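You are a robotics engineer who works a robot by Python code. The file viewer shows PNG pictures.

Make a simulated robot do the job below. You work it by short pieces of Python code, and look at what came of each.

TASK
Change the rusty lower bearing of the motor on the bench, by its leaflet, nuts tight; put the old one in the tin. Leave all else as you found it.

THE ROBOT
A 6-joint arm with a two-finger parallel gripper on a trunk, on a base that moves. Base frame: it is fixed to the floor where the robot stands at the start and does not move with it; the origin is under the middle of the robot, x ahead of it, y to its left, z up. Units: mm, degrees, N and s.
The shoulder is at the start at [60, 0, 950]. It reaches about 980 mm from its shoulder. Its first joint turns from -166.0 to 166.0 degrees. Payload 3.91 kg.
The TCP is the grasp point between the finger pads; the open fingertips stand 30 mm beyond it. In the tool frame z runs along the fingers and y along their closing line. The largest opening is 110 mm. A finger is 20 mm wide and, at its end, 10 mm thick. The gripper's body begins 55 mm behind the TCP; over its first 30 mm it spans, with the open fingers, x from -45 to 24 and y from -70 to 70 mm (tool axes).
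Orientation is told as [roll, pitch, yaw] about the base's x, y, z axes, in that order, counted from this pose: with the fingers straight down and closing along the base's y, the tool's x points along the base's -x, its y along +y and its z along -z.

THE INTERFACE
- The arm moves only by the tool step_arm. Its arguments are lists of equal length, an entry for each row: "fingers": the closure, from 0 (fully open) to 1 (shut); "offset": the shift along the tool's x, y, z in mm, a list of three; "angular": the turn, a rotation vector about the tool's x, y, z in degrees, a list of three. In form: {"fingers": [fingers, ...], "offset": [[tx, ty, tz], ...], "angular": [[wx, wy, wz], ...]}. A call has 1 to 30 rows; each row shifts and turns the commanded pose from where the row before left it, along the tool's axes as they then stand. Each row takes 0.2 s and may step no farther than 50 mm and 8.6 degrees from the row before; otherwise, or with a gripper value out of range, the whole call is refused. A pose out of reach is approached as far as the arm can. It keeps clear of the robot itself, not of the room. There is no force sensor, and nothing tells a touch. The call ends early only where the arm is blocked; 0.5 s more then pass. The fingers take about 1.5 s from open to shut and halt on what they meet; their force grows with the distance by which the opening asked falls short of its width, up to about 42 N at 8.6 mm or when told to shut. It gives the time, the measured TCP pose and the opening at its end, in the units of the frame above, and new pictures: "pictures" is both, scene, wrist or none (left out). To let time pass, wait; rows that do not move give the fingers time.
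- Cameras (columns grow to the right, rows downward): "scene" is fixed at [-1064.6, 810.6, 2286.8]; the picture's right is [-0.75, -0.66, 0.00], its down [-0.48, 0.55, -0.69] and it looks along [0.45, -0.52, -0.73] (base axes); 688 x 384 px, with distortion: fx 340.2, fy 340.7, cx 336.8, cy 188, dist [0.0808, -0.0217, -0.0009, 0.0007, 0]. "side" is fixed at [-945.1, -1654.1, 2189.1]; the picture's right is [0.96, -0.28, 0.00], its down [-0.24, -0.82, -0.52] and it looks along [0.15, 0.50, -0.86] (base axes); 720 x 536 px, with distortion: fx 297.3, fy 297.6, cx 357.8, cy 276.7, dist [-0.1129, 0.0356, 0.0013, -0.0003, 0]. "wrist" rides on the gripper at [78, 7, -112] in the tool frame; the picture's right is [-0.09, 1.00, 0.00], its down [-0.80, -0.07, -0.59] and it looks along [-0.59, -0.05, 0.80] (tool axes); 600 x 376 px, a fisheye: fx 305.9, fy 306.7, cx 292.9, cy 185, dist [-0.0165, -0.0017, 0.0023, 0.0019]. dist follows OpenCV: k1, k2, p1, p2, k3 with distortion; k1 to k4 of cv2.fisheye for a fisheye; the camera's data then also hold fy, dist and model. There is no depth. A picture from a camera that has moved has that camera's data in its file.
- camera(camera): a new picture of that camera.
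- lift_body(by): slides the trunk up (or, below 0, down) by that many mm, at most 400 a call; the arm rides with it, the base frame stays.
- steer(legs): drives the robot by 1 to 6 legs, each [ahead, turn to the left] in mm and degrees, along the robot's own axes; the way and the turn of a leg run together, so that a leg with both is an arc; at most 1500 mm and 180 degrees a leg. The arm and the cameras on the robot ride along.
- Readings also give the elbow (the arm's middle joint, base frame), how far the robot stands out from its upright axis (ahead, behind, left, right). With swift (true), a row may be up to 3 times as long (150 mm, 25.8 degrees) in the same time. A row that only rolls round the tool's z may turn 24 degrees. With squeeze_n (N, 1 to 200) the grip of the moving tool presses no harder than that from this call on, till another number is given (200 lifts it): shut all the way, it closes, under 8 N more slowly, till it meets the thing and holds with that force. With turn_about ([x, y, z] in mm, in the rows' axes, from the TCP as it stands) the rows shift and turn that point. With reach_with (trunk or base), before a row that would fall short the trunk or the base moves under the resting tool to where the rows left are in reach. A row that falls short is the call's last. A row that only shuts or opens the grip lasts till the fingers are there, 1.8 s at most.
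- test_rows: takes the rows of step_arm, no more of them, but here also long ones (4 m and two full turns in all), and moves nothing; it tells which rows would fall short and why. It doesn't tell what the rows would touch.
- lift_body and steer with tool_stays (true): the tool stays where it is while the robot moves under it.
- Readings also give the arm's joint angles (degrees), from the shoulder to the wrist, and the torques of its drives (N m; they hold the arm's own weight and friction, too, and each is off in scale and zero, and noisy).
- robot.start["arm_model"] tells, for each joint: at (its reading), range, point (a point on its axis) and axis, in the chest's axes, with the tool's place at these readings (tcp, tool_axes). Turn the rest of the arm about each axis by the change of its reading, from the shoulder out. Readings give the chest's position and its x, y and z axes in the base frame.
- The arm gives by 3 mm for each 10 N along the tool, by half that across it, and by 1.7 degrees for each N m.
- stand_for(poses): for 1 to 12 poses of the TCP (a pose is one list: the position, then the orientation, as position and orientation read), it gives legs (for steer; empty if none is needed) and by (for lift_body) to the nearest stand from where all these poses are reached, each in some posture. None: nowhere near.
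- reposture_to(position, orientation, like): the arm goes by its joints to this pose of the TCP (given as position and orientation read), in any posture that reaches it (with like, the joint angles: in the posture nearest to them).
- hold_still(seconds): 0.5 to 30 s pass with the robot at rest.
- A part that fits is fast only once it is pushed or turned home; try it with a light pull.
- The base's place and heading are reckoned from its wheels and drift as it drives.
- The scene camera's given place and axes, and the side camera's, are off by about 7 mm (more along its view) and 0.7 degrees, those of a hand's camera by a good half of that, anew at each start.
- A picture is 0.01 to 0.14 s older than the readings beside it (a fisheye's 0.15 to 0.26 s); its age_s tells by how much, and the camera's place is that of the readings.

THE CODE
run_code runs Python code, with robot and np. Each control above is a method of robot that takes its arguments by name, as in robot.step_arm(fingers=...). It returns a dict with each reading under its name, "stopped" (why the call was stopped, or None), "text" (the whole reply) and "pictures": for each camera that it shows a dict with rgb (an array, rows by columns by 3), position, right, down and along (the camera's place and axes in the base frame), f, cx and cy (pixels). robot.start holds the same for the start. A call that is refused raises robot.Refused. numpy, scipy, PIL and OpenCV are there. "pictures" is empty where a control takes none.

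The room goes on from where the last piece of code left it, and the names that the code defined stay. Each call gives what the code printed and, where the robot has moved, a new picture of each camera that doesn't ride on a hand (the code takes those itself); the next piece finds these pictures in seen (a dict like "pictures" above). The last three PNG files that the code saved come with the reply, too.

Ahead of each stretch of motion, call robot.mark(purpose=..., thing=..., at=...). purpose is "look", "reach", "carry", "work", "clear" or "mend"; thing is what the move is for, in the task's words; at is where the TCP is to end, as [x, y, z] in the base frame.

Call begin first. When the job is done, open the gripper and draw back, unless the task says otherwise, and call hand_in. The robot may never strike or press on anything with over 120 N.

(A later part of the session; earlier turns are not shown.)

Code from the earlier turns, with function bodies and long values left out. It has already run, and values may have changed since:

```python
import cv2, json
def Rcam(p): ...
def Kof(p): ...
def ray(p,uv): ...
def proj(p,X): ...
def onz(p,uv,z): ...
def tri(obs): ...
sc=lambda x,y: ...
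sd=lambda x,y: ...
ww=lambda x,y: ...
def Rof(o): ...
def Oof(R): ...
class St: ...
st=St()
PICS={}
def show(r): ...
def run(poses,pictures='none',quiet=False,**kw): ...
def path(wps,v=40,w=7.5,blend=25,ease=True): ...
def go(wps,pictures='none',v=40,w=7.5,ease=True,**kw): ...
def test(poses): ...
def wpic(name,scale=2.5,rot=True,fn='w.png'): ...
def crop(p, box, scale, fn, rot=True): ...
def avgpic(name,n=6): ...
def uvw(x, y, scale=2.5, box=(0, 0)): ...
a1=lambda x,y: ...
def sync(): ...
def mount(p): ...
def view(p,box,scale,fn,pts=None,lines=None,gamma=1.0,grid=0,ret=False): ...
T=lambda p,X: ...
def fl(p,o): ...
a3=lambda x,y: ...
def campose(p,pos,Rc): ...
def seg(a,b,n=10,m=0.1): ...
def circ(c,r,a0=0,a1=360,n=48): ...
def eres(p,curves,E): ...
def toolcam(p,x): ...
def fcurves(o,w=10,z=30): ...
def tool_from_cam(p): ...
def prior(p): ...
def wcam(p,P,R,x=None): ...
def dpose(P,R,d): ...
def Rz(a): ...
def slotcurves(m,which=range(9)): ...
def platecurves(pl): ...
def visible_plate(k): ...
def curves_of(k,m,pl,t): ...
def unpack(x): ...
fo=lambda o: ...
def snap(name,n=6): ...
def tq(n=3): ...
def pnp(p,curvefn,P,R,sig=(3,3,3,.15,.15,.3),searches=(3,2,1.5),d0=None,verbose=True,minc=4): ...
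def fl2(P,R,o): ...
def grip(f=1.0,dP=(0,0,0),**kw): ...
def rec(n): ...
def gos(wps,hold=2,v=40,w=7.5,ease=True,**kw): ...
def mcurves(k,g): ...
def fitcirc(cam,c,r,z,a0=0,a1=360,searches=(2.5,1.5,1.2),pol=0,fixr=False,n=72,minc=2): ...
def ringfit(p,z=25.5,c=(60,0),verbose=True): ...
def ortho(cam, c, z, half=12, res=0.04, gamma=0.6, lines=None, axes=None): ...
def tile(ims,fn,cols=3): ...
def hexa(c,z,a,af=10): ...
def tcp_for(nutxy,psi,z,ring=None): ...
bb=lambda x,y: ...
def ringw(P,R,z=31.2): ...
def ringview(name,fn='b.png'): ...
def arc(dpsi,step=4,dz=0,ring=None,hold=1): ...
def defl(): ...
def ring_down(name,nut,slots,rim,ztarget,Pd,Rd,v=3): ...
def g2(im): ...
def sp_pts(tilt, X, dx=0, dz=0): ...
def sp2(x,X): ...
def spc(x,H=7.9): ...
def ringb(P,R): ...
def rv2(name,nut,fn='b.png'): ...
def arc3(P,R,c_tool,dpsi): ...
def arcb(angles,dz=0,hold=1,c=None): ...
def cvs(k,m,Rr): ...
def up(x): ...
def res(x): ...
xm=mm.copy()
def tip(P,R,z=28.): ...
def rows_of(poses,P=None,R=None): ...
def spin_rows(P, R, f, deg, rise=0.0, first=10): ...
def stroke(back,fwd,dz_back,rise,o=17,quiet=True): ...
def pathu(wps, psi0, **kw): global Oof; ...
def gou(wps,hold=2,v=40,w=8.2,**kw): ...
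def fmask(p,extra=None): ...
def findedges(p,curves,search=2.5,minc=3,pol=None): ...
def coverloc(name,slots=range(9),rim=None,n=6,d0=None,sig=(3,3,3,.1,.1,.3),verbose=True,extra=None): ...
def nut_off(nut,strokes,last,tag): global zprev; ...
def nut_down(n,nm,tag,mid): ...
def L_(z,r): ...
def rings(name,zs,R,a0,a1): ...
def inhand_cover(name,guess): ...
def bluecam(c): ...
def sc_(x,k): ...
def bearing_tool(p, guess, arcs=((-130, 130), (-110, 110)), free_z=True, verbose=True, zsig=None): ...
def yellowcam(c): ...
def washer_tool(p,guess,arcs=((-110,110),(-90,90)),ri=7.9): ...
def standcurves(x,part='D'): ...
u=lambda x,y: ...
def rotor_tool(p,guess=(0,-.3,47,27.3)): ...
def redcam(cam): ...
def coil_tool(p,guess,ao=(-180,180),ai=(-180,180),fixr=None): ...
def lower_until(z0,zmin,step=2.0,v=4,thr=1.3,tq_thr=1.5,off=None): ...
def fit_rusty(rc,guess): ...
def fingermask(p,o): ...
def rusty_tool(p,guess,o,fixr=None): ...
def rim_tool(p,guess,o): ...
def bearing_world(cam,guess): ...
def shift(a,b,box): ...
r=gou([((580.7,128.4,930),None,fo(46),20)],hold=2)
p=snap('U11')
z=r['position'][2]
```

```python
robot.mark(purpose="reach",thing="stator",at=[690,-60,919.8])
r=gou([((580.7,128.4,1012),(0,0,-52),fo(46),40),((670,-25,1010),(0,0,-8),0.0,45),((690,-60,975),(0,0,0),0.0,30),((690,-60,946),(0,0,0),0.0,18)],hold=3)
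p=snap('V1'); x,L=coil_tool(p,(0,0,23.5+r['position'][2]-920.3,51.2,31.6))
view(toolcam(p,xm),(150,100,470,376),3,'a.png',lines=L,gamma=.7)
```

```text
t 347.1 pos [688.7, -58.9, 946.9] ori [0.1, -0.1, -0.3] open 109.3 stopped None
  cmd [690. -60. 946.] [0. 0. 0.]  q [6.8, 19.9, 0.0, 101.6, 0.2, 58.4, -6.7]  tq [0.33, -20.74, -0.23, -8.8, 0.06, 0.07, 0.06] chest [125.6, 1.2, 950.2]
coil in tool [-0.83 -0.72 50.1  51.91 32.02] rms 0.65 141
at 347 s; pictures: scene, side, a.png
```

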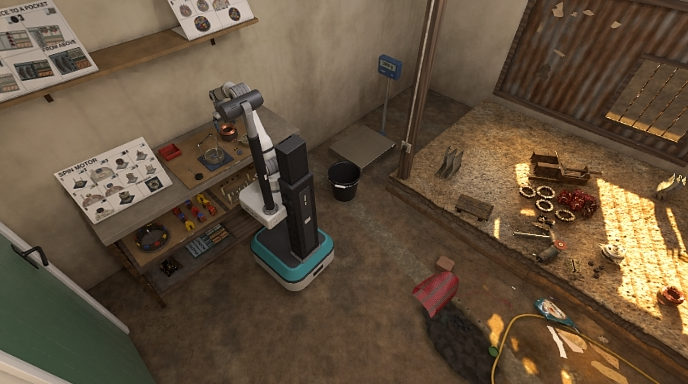

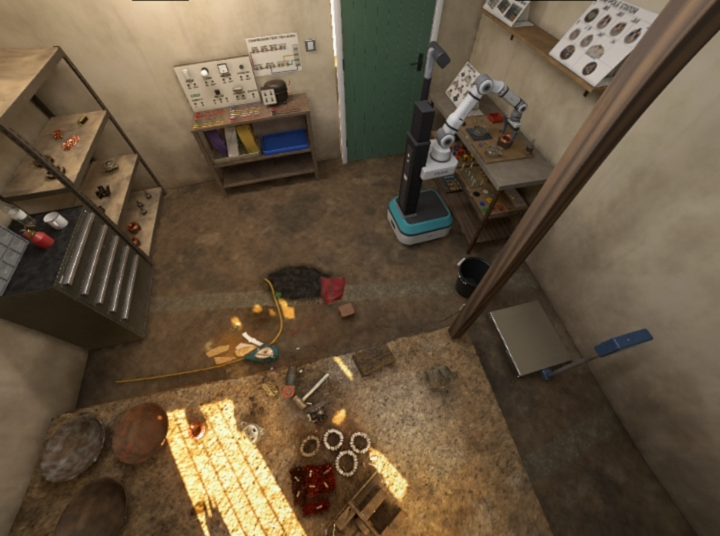

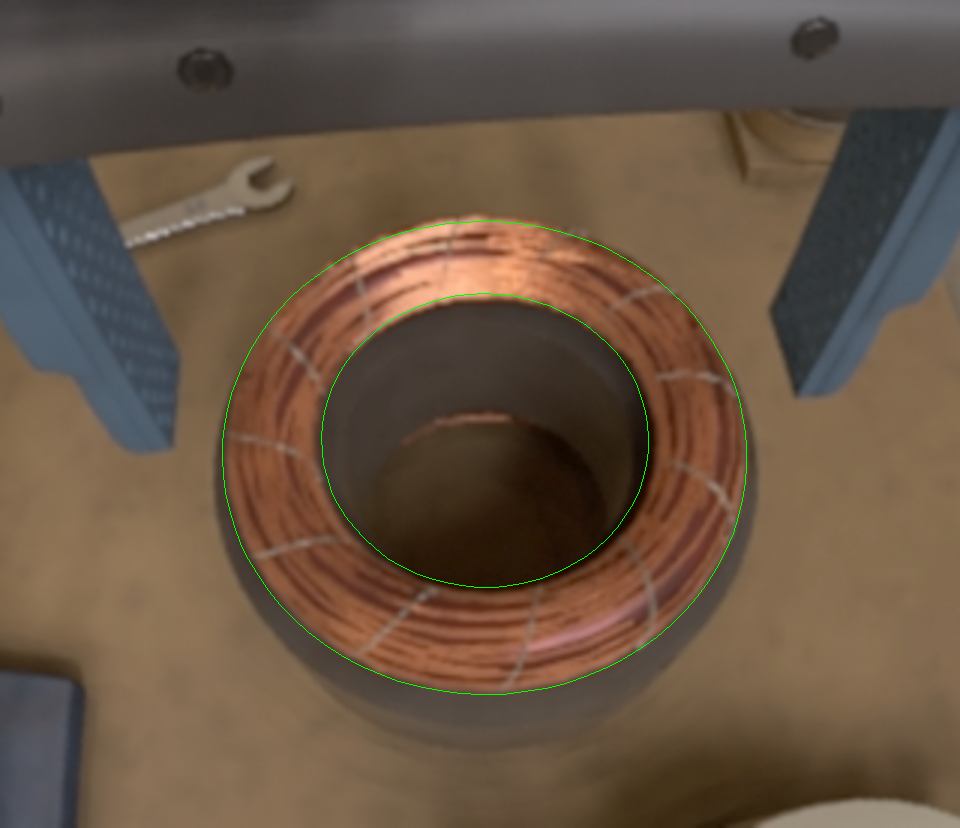

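```python
r=gou([((690.4,-60.4,919.6),None,0.0,10)],hold=1)
r=grip(1.0); r=run([(st.P,st.R,1.0)]); rec('stator_on2'); p=snap('V2')
x,L=coil_tool(p,(0,0,23.5,51.5,32),ao=(-60,60),ai=(-180,180))
def coilshift(a,b): print(a,'->',b,'near',shift(a,b,(260,275,370,312)),'left',shift(a,b,(222,205,250,262)),'right',shift(a,b,(372,195,402,255)),'far',shift(a,b,(270,150,350,178)))
coilshift('S3','S4');coilshift('S3','S6');coilshift('S3','V2')
```

```text
t 348.6 pos [688.7, -60.6, 919.6] ori [0.0, 0.0, 0.2] open 109.3 stopped None
  cmd [690.4 -60.4 919.6] [0. 0. 0.]  q [6.8, 21.7, 0.0, 103.5, 0.0, 54.8, -7.1]  tq [0.08, -20.49, -0.13, -8.1, 0.08, 0.04, 0.01] chest [125.5, 1.2, 950.2]
t 349.6 pos [688.8, -60.5, 919.6] ori [0.0, 0.0, 0.3] open 101.4 stopped None
  cmd [690.4 -60.4 919.6] [0. 0. 0.]  q [6.8, 21.8, 0.0, 103.4, 0.0, 54.8, -7.1]  tq [0.07, -20.68, -0.18, -8.06, -0.02, -0.03, 0.04] chest [125.5, 1.2, 950.2]
t 349.9 pos [688.8, -60.5, 919.6] ori [0.0, 0.0, 0.3] open 101.4 stopped None
  cmd [690.4 -60.4 919.6] [0. 0. 0.]  q [6.8, 21.8, 0.0, 103.4, 0.0, 54.8, -7.1]  tq [0.18, -20.54, -0.25, -8.03, 0.09, -0.06, 0.02] chest [125.5, 1.2, 950.2]
coil in tool [ 0.22 -0.23 23.5  51.01 31.86] rms 0.55 140
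S3 -> S4 near (array([0.01, 0.09], dtype=float32), 0.992) left (array([0.02, 0.04], dtype=float32), 0.99) right (array([0.  , 0.06], dtype=float32), 0.995) far (array([ 0.06, -0.05], dtype=float32), 0.991)
S3 -> S6 near (array([-0.07,  0.24], dtype=float32), 0.906) left (array([0.25, 0.23], dtype=float32), 0.905) right (array([-0.08,  0.14], dtype=float32), 0.974) far (array([-0.54, -0.09], dtype=float32), 0.665)
S3 -> V2 near (array([-0.02, -0.21], dtype=float32), 0.911) left (array([-0.23, -0.71], dtype=float32), 0.884) right (array([ 0.56, -0.63], dtype=float32), 0.963) far (array([-0.76, -1.09], dtype=float32), 0.683)
at 350 s; pictures: scene, side
```

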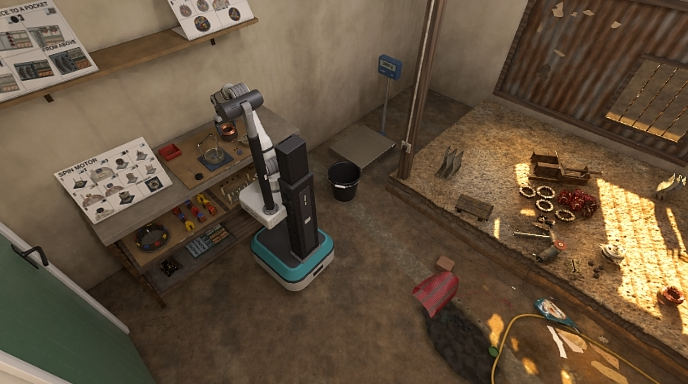

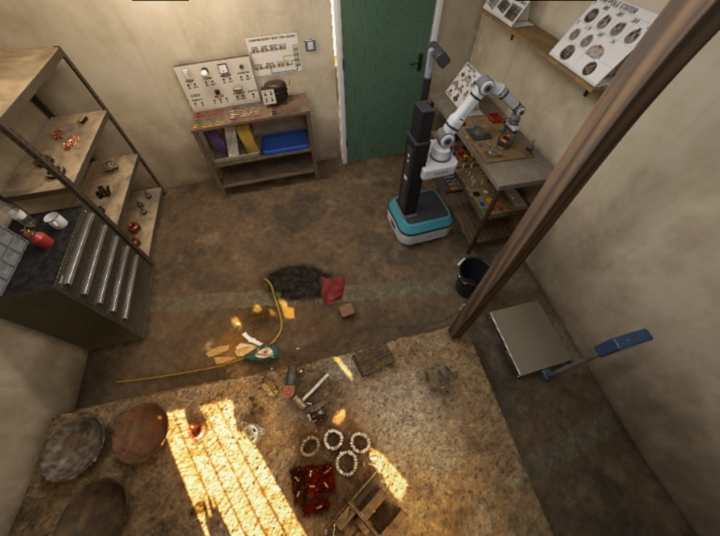

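```python
robot.mark(purpose="carry",thing="stator",at=[580.7,129.2,950])
r=gou([((690.4,-60.4,940),None,1.0,10),((690,-60,1020),None,1.0,24),((668,-22,1072),None,1.0,26),((590,113,1075),None,1.0,26),((580.7,129.2,1075),None,1.0,12)],hold=2)
p=snap('V3'); x,L=coil_tool(p,(0,0,23.5,51.5,32),ao=(-60,60),ai=(-180,180))
coilshift('S5','V3')
print('plate L',shift('S5','V3',(228,300,270,374)),'plate R',shift('S5','V3',(360,310,400,374)),'stud',shift('S5','V3',(295,355,335,376)))
ok=abs(x[3]-50.8)<0.6 and abs(x[0]-0.5)<1.0 and r['opening']>101
if ok:
    r=gou([((580.7,129.2,1040),None,1.0,14),((580.7,129.2,990),None,1.0,18),((580.7,129.2,970),None,1.0,9)],hold=3)
    p=snap('V4'); coilshift('S4','V4')
    tile([view(toolcam(PICS[n],xm),(190,130,430,376),3,None,ret=True,gamma=.7) for n in ('S4','V4')],'a.png',2)
```

```text
t 354.7 pos [578.8, 129.4, 1076.2] ori [0.0, 0.0, 0.3] open 101.4 stopped None
  cmd [ 580.7  129.2 1075. ] [0. 0. 0.]  q [-18.1, 1.5, 0.0, 104.9, 0.0, 73.6, 17.8]  tq [0.1, -21.88, -0.22, -15.9, 0.05, 0.06, 0.06] chest [125.4, 1.3, 950.0]
coil in tool [ 0.37 -0.18 23.5  50.99 31.83] rms 0.59 152
S5 -> V3 near (array([ 0.08, -0.44], dtype=float32), 0.945) left (array([-0.41, -1.15], dtype=float32), 0.894) right (array([ 0.54, -0.67], dtype=float32), 0.965) far (array([-0.01, -1.02], dtype=float32), 0.966)
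plate L (array([-0.26, -0.24], dtype=float32), 0.955) plate R (array([-0.54,  0.28], dtype=float32), 0.978) stud (array([-0.74, -0.52], dtype=float32), 0.985)
t 357.1 pos [578.9, 129.3, 970.5] ori [0.0, 0.0, 0.3] open 101.4 stopped None
  cmd [580.7 129.2 970. ] [0. 0. 0.]  q [-18.1, 6.3, 0.0, 116.2, 0.0, 57.5, 17.8]  tq [0.25, -23.52, -0.2, -14.85, 0.04, 0.06, 0.09] chest [125.6, 1.3, 950.0]
S4 -> V4 near (array([ 0.04, -0.25], dtype=float32), 0.969) left (array([-0.37, -0.81], dtype=float32), 0.896) right (array([ 0.5 , -0.59], dtype=float32), 0.918) far (array([ 0.04, -1.18], dtype=float32), 0.971)
at 357 s; pictures: scene, side, a.png
```

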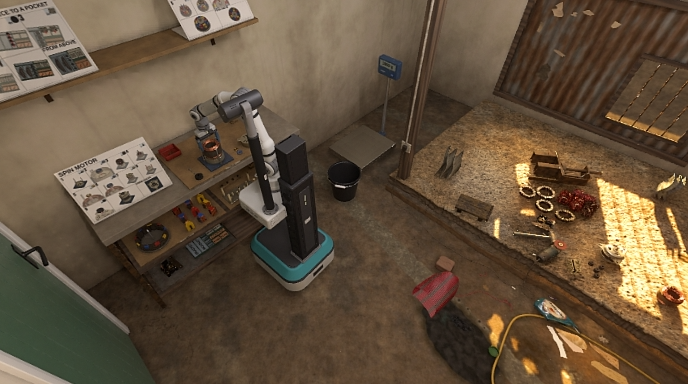

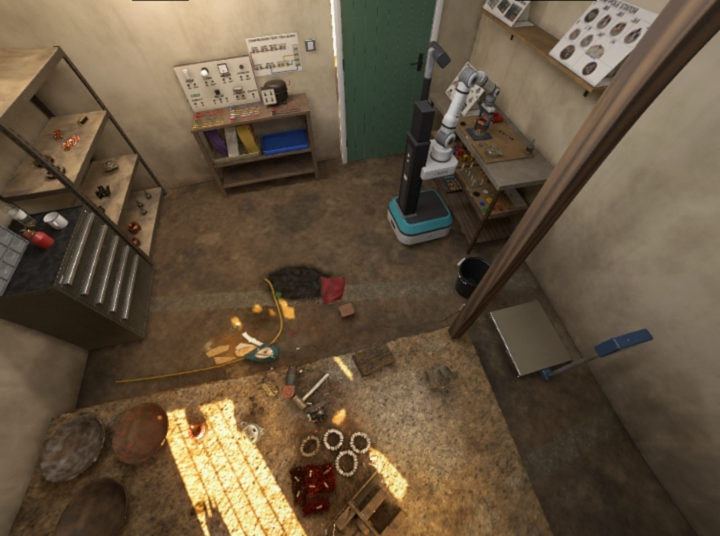

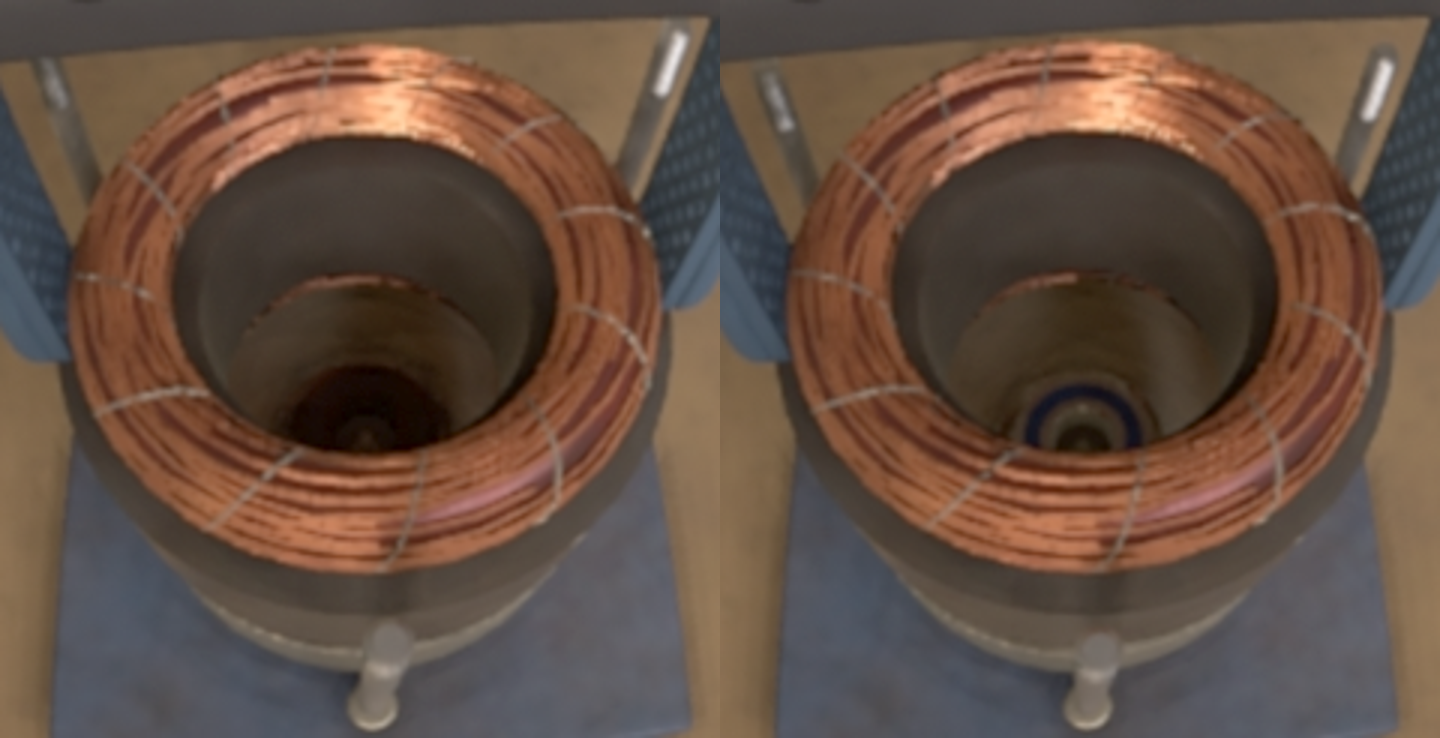

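```python
def torth(p,c,zt,hx,hy,res=0.2):
    tc=toolcam(p,xm); xs=np.arange(-hx,hx+1e-6,res)+c[0]; ys=np.arange(-hy,hy+1e-6,res)+c[1]
    X=np.stack([xs[:,None]+0*ys[None,:],ys[None,:]+0*xs[:,None],np.full((len(xs),len(ys)),zt)],-1)
    uv=proj(tc,X.reshape(-1,3)).reshape(len(xs),len(ys),2).astype(np.float32)
    return cv2.remap(p['rgb'].astype(np.float32).mean(2),uv[...,0],uv[...,1],cv2.INTER_CUBIC)
def tshift(a,za,b,zb,c,zw,hx,hy,res=0.2):
    A=torth(PICS[a],c,za-zw,hx,hy,res);Bm=torth(PICS[b],c,zb-zw,hx,hy,res); w=np.eye(2,3,dtype=np.float32)
    cc,w=cv2.findTransformECC(A,Bm,w,cv2.MOTION_TRANSLATION,(3,200,1e-6),None,5)
    return np.array([w[1,2],w[0,2]]).round(2)*res,round(cc,3)   # shift of the feature in tool x,y from a to b
for n,z in (('S2',950.4),('S4',962.6),('V4',970.2)):
    print(n,'foot',tshift('S3',950.4,n,z,(69,3.5),846,5,8),'top',tshift('S3',950.4,n,z,(64.5,3.7),967,3.5,4.5,0.1))
```

```text
S2 foot (array([-0.09,  0.47], dtype=float32), 0.982) top (array([-0.14,  0.3 ], dtype=float32), 0.987)
S4 foot (array([-0.15, -0.37], dtype=float32), 0.99) top (array([-0.19, -0.26], dtype=float32), 0.89)
V4 foot (array([-0.59,  0.7 ], dtype=float32), 0.987) top (array([-0.28,  0.51], dtype=float32), 0.812)
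at 357 s; pictures: none, as the robot has not moved
```

```python
robot.mark(purpose="work",thing="stator",at=[581.0,129.7,949.7])
r=gou([((581.0,129.7,966),None,1.0,3),((581.0,129.7,960),None,1.0,3)],hold=1)
if r['position'][2]<961.6:
    r=lower_until(954,946,step=2.7,v=3,thr=1.3,tq_thr=1.6,off=0.3)
p=snap('V5'); coilshift('S3','V5'); z=r['position'][2]
print('foot',tshift('S3',950.4,'V5',z,(69,3.5),846,5,8),'top px',shift('S3','V5',(308,325,332,348)))
tile([view(toolcam(PICS[n],xm),(190,130,430,376),3,None,ret=True,gamma=.7) for n in ('S3','V5')],'a.png',2)
```

```text
t 358.7 pos [580.9, 130.3, 960.4] ori [0.0, 0.0, 0.3] open 101.4 stopped None
  cmd [581.  129.7 960. ] [0. 0. 0.]  q [-18.2, 7.2, 0.0, 117.0, 0.0, 55.8, 17.9]  tq [0.23, -22.84, -0.22, -14.83, 0.03, 0.1, 0.05] chest [125.7, 1.4, 950.0]
cmd z 954 pos [579.4, 129.3, 953.3] short -1.0 dtq [ 0.07 -0.54  0.35  0.44  0.07  0.05  0.03] open 101.4
cmd z 951.3 pos [579.5, 130.7, 952.2] short 0.6 dtq [ 0.23 -0.03  0.01  0.29  0.03 -0.06 -0.03] open 101.4
cmd z 948.6 pos [580.1, 130.0, 951.0] short 2.1 dtq [-0.31  0.86  0.02  1.35 -0.2  -0.07 -0.01] open 101.4
S3 -> V5 near (array([ 0.08, -0.23], dtype=float32), 0.978) left (array([-0.34, -0.77], dtype=float32), 0.899) right (array([ 0.46, -0.49], dtype=float32), 0.922) far (array([ 0.21, -1.17], dtype=float32), 0.976)
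foot (array([ 0.02, -0.51], dtype=float32), 0.995) top px (array([2.48, 0.05], dtype=float32), 0.954)
at 362 s; pictures: scene, side, a.png
```

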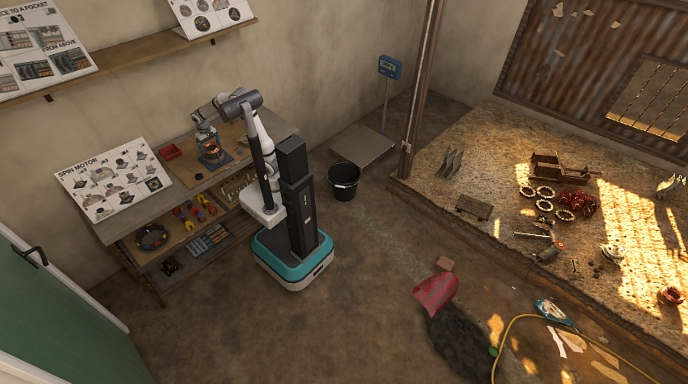

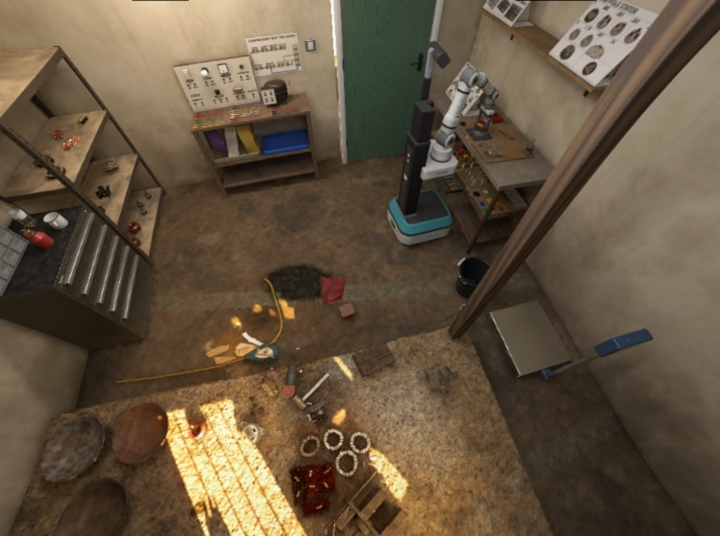

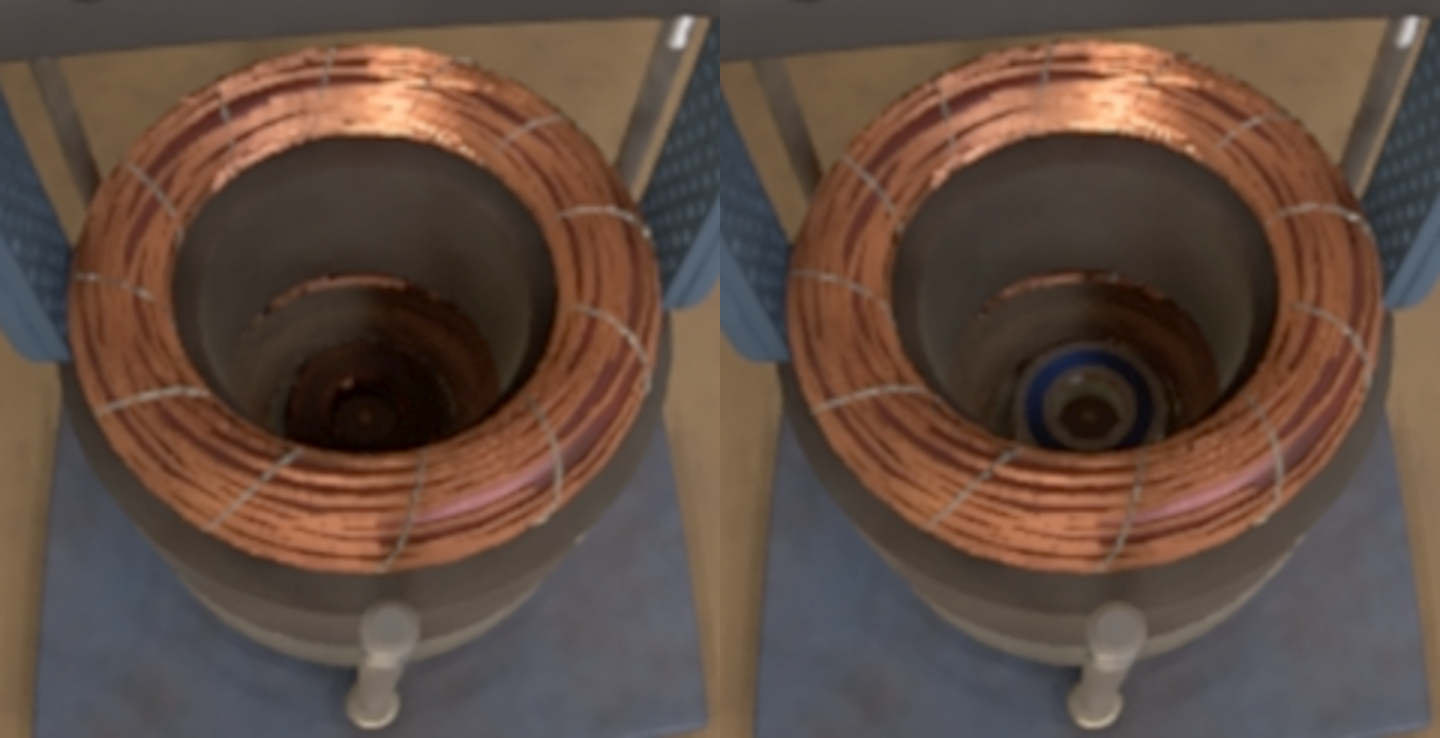

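```python
r=gou([((581.0,129.1,949.0),None,1.0,2),((581.0,129.1,945.5),None,1.0,2)],hold=2)
p=snap('V6'); coilshift('S3','V6'); z=r['position'][2]
print('foot',tshift('S3',950.4,'V6',z,(69,3.5),846,5,8),'top px',shift('S3','V6',(308,325,332,348)),'studR',shift('S3','V6',(400,136,422,165)))
tile([view(toolcam(PICS[n],xm),(190,130,430,376),3,None,ret=True,gamma=.7) for n in ('S3','V6')],'a.png',2)
```

```text
t 363.4 pos [578.9, 128.1, 949.0] ori [0.0, -0.1, 0.3] open 101.4 stopped None
  cmd [581.  129.1 945.5] [0. 0. 0.]  q [-18.1, 7.8, 0.0, 118.0, 0.0, 54.1, 17.8]  tq [-0.52, -18.44, -0.09, -10.44, 0.32, 0.07, 0.18] chest [125.1, 1.2, 950.1]
S3 -> V6 near (array([ 0.03, -0.23], dtype=float32), 0.98) left (array([-0.39, -0.77], dtype=float32), 0.897) right (array([ 0.48, -0.5 ], dtype=float32), 0.912) far (array([ 0.14, -1.09], dtype=float32), 0.975)
foot (array([-0.04,  0.5 ], dtype=float32), 0.995) top px (array([-1.12, -0.25], dtype=float32), 0.988) studR (array([ 0.24, -0.78], dtype=float32), 0.985)
at 363 s; pictures: scene, side, a.png
```

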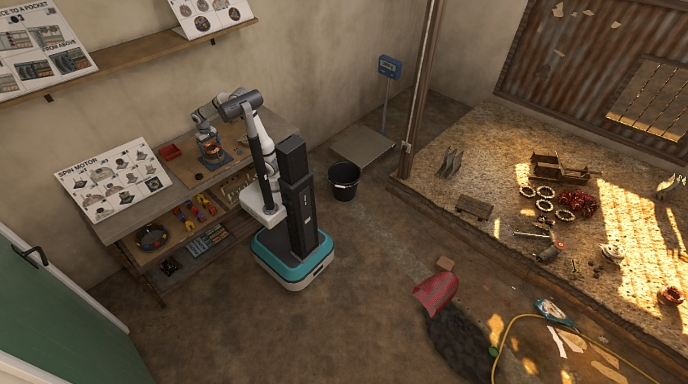

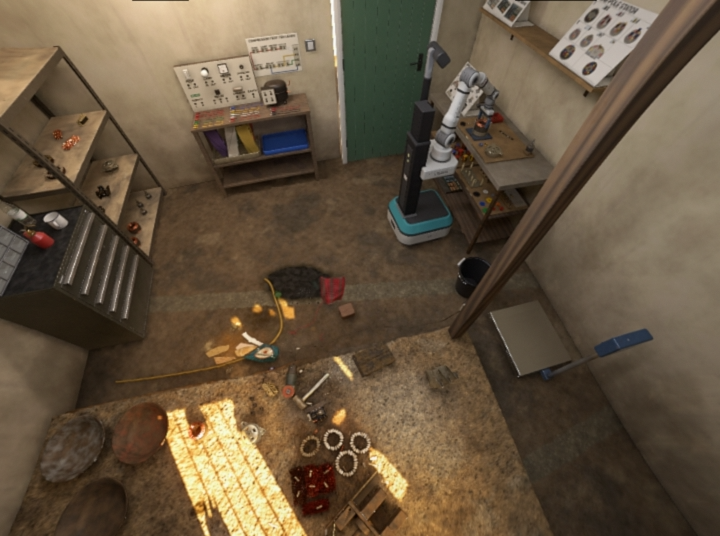

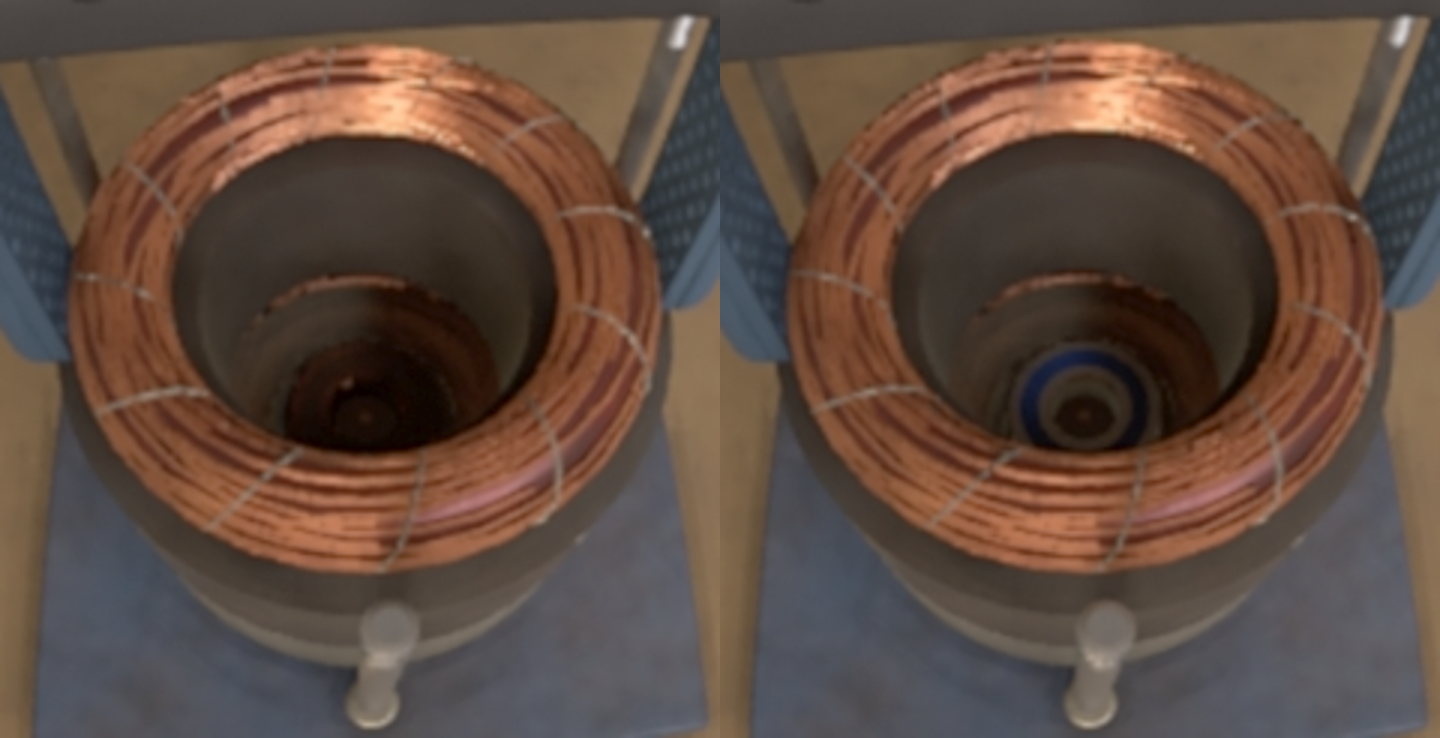

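```python
rec('stator_back')
robot.mark(purpose="clear",thing="stator",at=[581,129.3,1010])
Pn=np.array([581.0,129.3,949.4])
r=run([(Pn,st.R.copy(),1.0),(Pn,st.R.copy(),0.0),(Pn,st.R.copy(),0.0)],quiet=True); p=snap('V7')
print('foot',tshift('S2',950.4,'V7',r['position'][2],(69,3.5),846,5,8),'top px',shift('S2','V7',(308,325,332,348))); coilshift('S2','V7')
r=gou([((581,129.3,1012),None,0.0,30)],hold=0,quiet=True)
robot.mark(purpose="reach",thing="rotor",at=[827.4,-187.2,945.3])
r=gou([((620,80,1022),None,fo(90),40),((810,-165,1020),None,fo(36),48),((827.4,-187.2,992),None,fo(36),22)],hold=3)
p=snap('W1'); xr=rotor_tool(p,(0,-.3,47+r['position'][2]-945.5,27.3)); 
for n in ('R7','R8','R1','R2','R3'): print(n,PICS[n]['cmdP'],PICS[n]['tcp'],end=' '); rotor_tool(PICS[n])
view(toolcam(p,xm),(200,130,420,350),4,'a.png',lines=[circ(xr[:3],xr[3])],gamma=.7)
```

```text
foot (array([0.03, 0.24], dtype=float32), 0.995) top px (array([-0.4 ,  0.08], dtype=float32), 0.964)
S2 -> V7 near (array([0.78, 0.18], dtype=float32), 0.976) left (array([ 0.24, -0.51], dtype=float32), 0.895) right (array([ 1.37, -0.24], dtype=float32), 0.931) far (array([ 0.75, -1.  ], dtype=float32), 0.976)
t 369.0 pos [826.0, -187.0, 991.8] ori [0.0, -0.1, 0.1] open 35.8 stopped None
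  cmd [ 827.4 -187.2  992. ] [0. 0. 0.]  q [16.3, 42.1, 0.0, 57.4, 0.0, 80.4, -16.4]  tq [-0.27, -30.17, -0.22, -9.08, -0.04, -0.07, 0.07] chest [124.5, 0.3, 950.1]
rotor top in tool [ 0.91  0.35 93.3  26.84] 0.36
R7 [ 827.7 -187.7  942. ] [ 827.1 -187.6  946. ] rotor top in tool [ 0.78 -0.5  47.   27.46] 0.37
R8 [ 827.7 -187.7  945. ] [ 826.6 -186.6  945. ] rotor top in tool [ 0.73  0.43 47.   27.58] 0.36
R1 [581.02 128.74 970.3 ] [579.8 129.6 970.2] rotor top in tool [-0.94 -0.91 47.   27.68] 0.15
R2 [580.82 128.34 970.3 ] [580.  129.7 970.1] rotor top in tool [-1.35 -0.42 47.   27.65] 0.18
R3 [580.82 128.34 982.3 ] [579.8 128.  982.6] rotor top in tool [ 0.43 -0.36 47.   27.5 ] 0.44
at 369 s; pictures: scene, side, a.png
```

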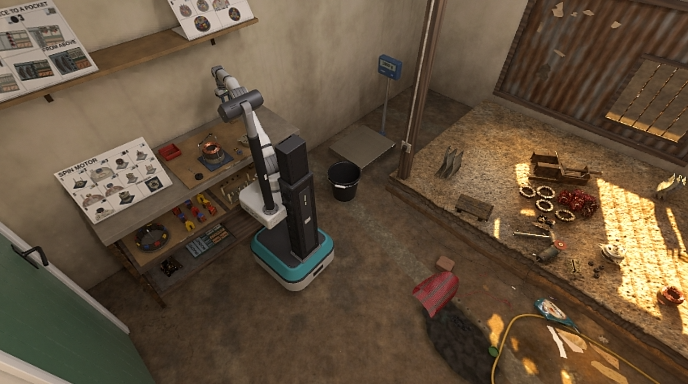

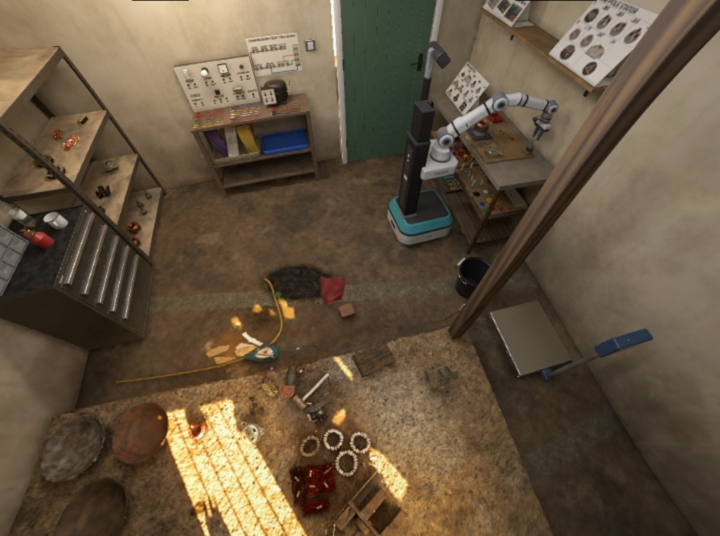

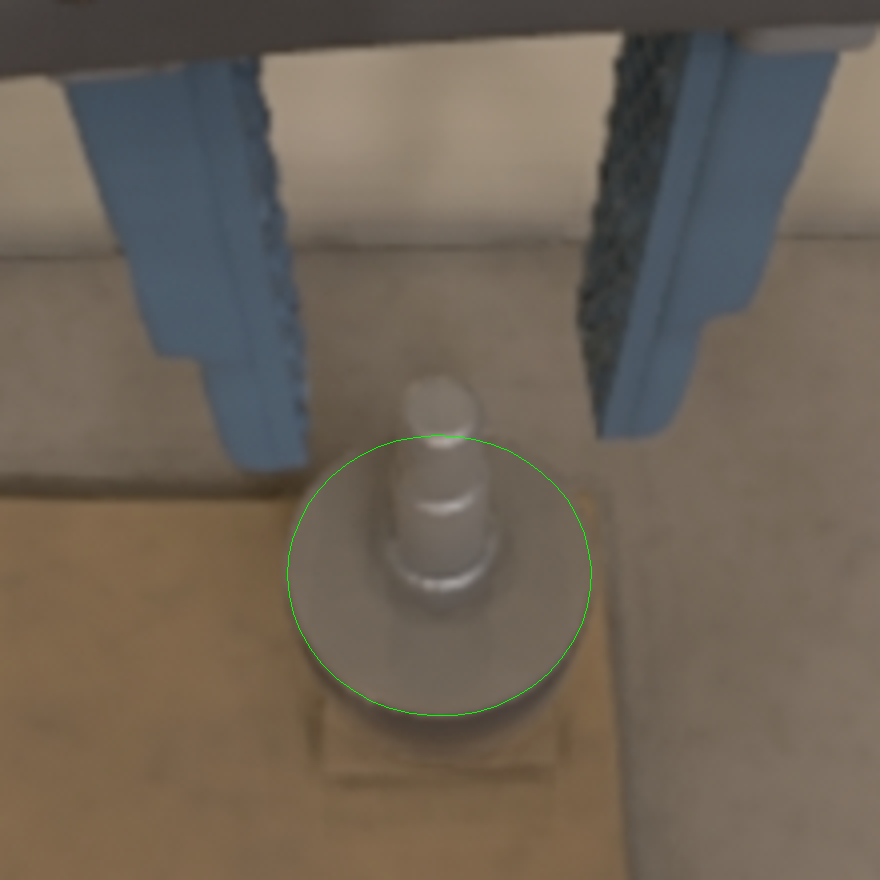

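```python
r=gou([((827.0,-186.8,960),None,fo(30),16),((827.0,-186.8,945.4),None,fo(28),8)],hold=1)
r=grip(1.0); r=run([(st.P,st.R,1.0)],quiet=True); rec('rotor_on2'); p=snap('W2'); rotor_tool(p)
robot.mark(purpose="carry",thing="rotor",at=[580.8,128.4,970])
r=gou([((827.0,-186.8,975),None,1.0,8)],hold=2); p=snap('W3'); rotor_tool(p)
tile([view(toolcam(PICS[n],xm),(240,140,385,310),3.5,None,ret=True,gamma=.7) for n in ('R5','W2','W3')],'a.png',3)
```

```text
t 371.0 pos [826.8, -186.6, 945.6] ori [0.0, 0.1, 0.1] open 28.1 stopped None
  cmd [ 827.  -186.8  945.4] [0. 0. 0.]  q [16.2, 43.4, 0.0, 62.3, 0.0, 74.4, -16.3]  tq [0.48, -29.76, -0.31, -9.05, 0.04, -0.05, 0.01] chest [124.5, 0.3, 950.1]
t 371.6 pos [827.0, -186.5, 945.2] ori [0.0, 0.1, 0.1] open 14.1 stopped None
  cmd [ 827.  -186.8  945.4] [0. 0. 0.]  q [16.2, 43.5, 0.0, 62.2, 0.0, 74.4, -16.3]  tq [0.42, -30.27, -0.07, -9.14, -0.05, -0.05, 0.03] chest [124.5, 0.3, 950.1]
rotor top in tool [ 1.13 -0.58 47.   27.45] 0.41
t 374.4 pos [827.7, -186.0, 976.1] ori [0.0, 0.2, 0.1] open 14.0 stopped None
  cmd [ 827.  -186.8  975. ] [0. 0. 0.]  q [16.2, 42.4, 0.0, 59.4, 0.0, 78.3, -16.3]  tq [0.56, -36.61, -0.41, -12.35, -0.03, 0.06, 0.03] chest [124.9, -0.1, 949.7]
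rotor top in tool [ 1.01 -0.42 47.   27.51] 0.38
at 374 s; pictures: scene, side, a.png
```

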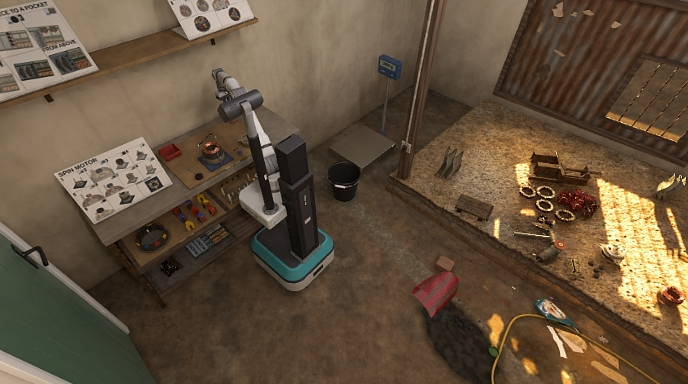

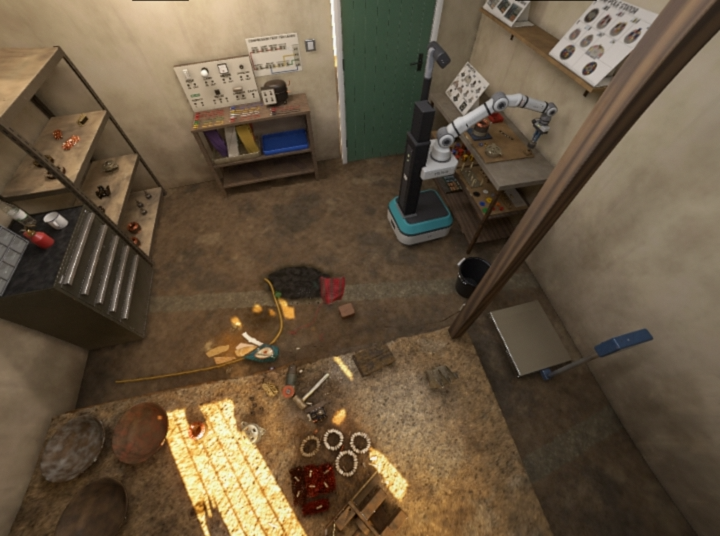

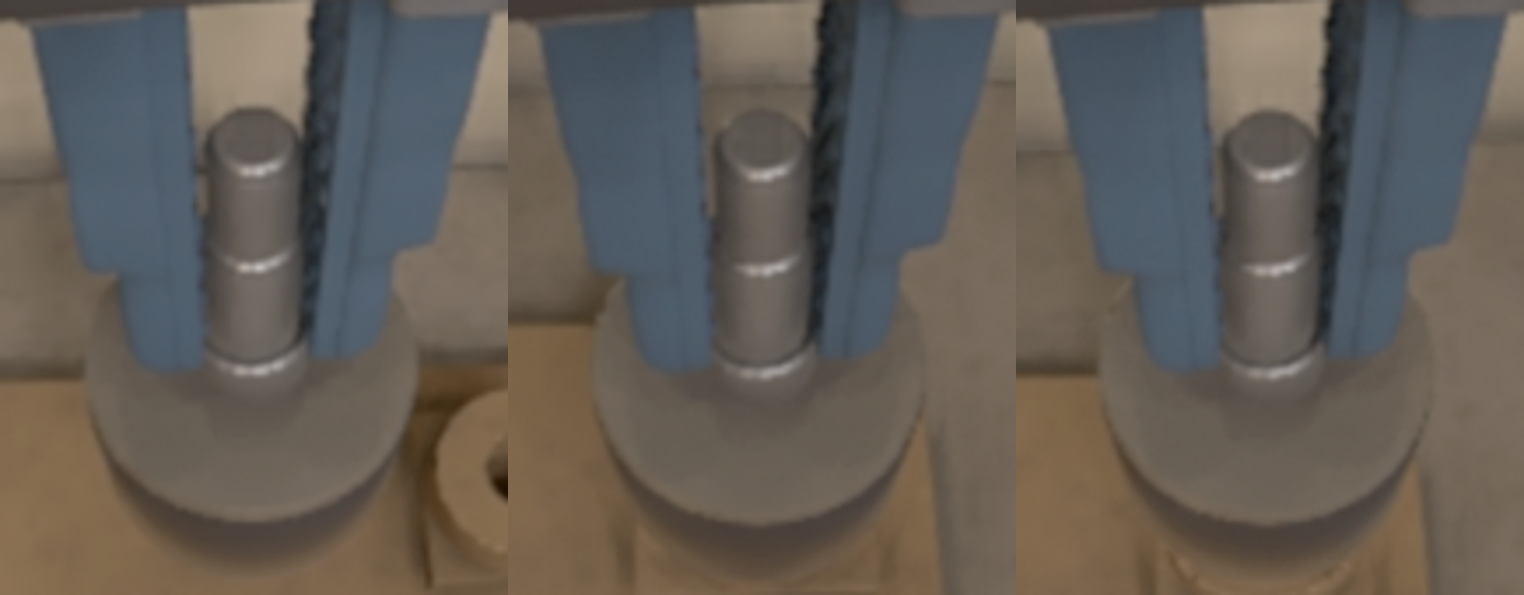

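```python
def rotshift(a,b): print(a,'->',b,'top',shift(a,b,(302,168,323,196)),'step',shift(a,b,(302,208,323,222)),'collar',shift(a,b,(300,238,326,252)),'edge',shift(a,b,(290,280,335,296)))
rotshift('R5','W3'); rotshift('R3','R5')
r=gou([((820,-178,1040),None,1.0,30),((690,-20,1112),None,1.0,42),((590,116,1114),None,1.0,40),((581.4,128.5,1100),None,1.0,16),((581.4,128.5,1032),None,1.0,24)],hold=3)
p=snap('W4'); rotor_tool(p); rotshift('R3','W4'); z=r['position'][2]
print('foot',tshift('R2',970.2,'W4',z,(69,3.5),846,5,8),'top',tshift('R2',970.2,'W4',z,(64.5,3.7),967,3.5,4.5,0.1))
view(p,(200,140,420,376),4,'a.png',gamma=.7)
```

```text
R5 -> W3 top (array([0.2 , 1.19], dtype=float32), 0.974) step (array([0.14, 0.96], dtype=float32), 0.971) collar (array([-0.01,  0.87], dtype=float32), 0.978) edge (array([-0.54,  0.96], dtype=float32), 0.986)
R3 -> R5 top (array([-0.08,  0.33], dtype=float32), 0.805) step (array([ 0.05, -0.12], dtype=float32), 0.978) collar (array([0.01, 0.08], dtype=float32), 0.99) edge (array([ 1.77, -0.07], dtype=float32), 0.925)
t 378.4 pos [579.6, 128.3, 1033.8] ori [0.0, 0.2, 0.1] open 14.0 stopped None
  cmd [ 581.4  128.5 1032. ] [0. 0. 0.]  q [-18.0, 3.1, 0.0, 109.8, 0.0, 67.2, 17.9]  tq [0.34, -18.03, -0.48, -12.31, -0.01, 0.1, 0.04] chest [124.7, 0.1, 949.7]
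rotor top in tool [ 0.91 -0.26 47.   27.53] 0.36
R3 -> W4 top (array([0.13, 1.2 ], dtype=float32), 0.985) step (array([0.03, 0.87], dtype=float32), 0.953) collar (array([0.01, 0.84], dtype=float32), 0.978) edge (array([0.31, 1.03], dtype=float32), 0.94)
foot (array([-1.06,  0.28], dtype=float32), 0.939) top (array([-0.12,  0.12], dtype=float32), 0.776)
at 378 s; pictures: scene, side, a.png
```

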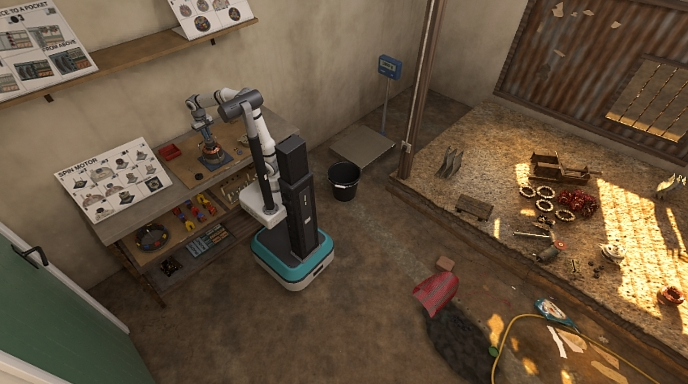

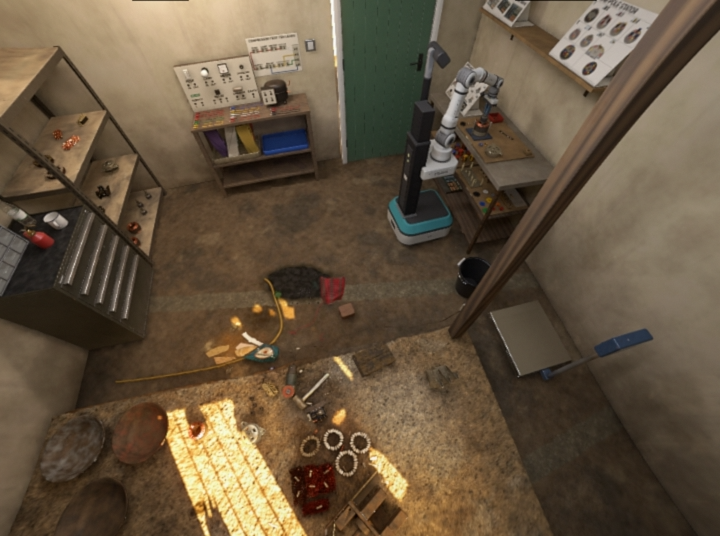

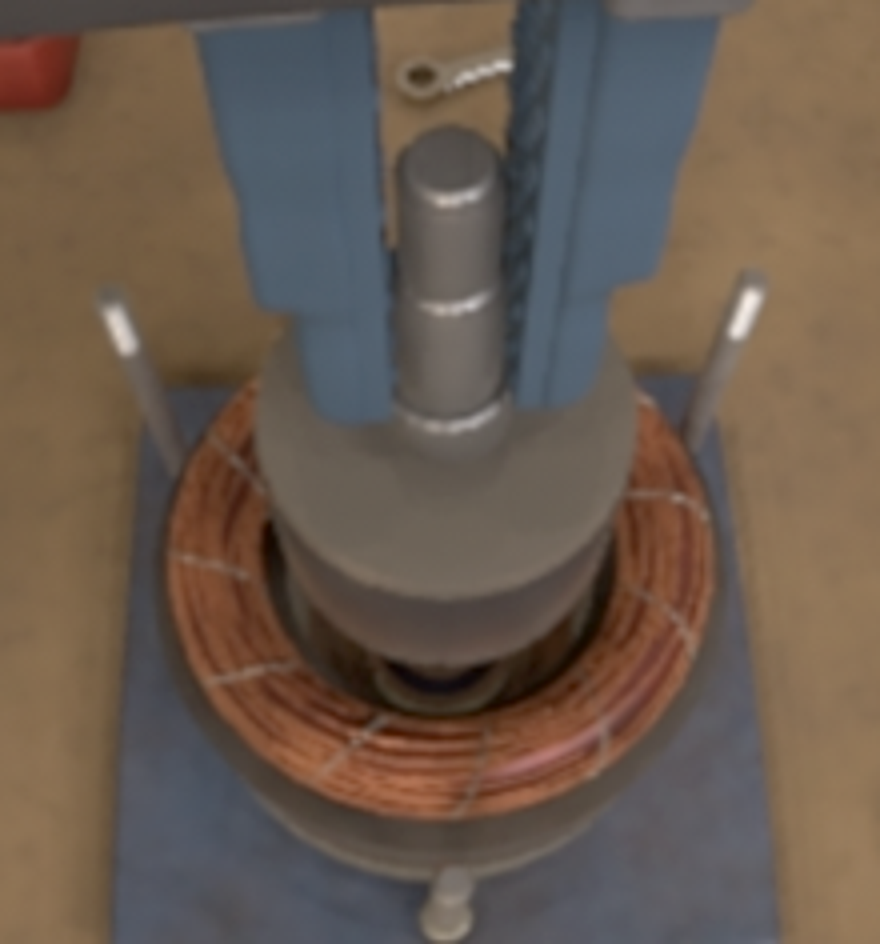

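```python
robot.mark(purpose="work",thing="rotor",at=[581.9,128.6,970])
r=gou([((582.1,128.6,1017),None,1.0,7)],hold=2)
p=snap('W5'); z=r['position'][2]
def hous(ref,zr,n,z): print(n,'foot',tshift(ref,zr,n,z,(69,3.5),846,5,8),'top',tshift(ref,zr,n,z,(64.5,3.7),967,3.5,4.5,0.1),'coil',tshift(ref,zr,n,z,(42,0),934,8,25))
hous('R2',970.2,'W5',z); hous('R2',970.2,'R3',982.4); hous('R2',970.2,'W4',1033); hous('V7',949.7,'W5',z); hous('V7',949.7,'R2',970.2)
view(p,(200,140,420,376),4,'a.png',gamma=.7)
```

```text
t 379.7 pos [581.9, 127.1, 1017.6] ori [0.0, 0.2, 0.1] open 14.0 stopped None
  cmd [ 582.1  128.6 1017. ] [0. 0. 0.]  q [-17.9, 3.8, 0.0, 111.2, 0.0, 65.0, 17.8]  tq [0.24, -18.11, -0.33, -12.52, 0.03, 0.16, 0.04] chest [124.7, 0.1, 949.7]
W5 foot (array([-0.16,  0.64], dtype=float32), 0.909) top (array([-1.01,  0.37], dtype=float32), 0.764) coil (array([1.06, 0.24], dtype=float32), 0.91)
R3 foot (array([0.18, 0.05], dtype=float32), 0.959) top (array([0.  , 0.37], dtype=float32), 0.963) coil (array([0.6 , 0.35], dtype=float32), 0.967)
W4 foot (array([-1.04,  0.29], dtype=float32), 0.94) top (array([-0.05,  0.15], dtype=float32), 0.762) coil (array([-0.1 , -0.34], dtype=float32), 0.917)
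W5 foot (array([0.53, 0.59], dtype=float32), 0.851) top (array([1.11, 0.7 ], dtype=float32), 0.836) coil (array([1.15, 1.  ], dtype=float32), 0.866)
R2 foot (array([ 0.01, -0.39], dtype=float32), 0.952) top (array([-0.23,  0.12], dtype=float32), 0.894) coil (array([0.09, 0.73], dtype=float32), 0.947)
at 380 s; pictures: scene, side, a.png
```

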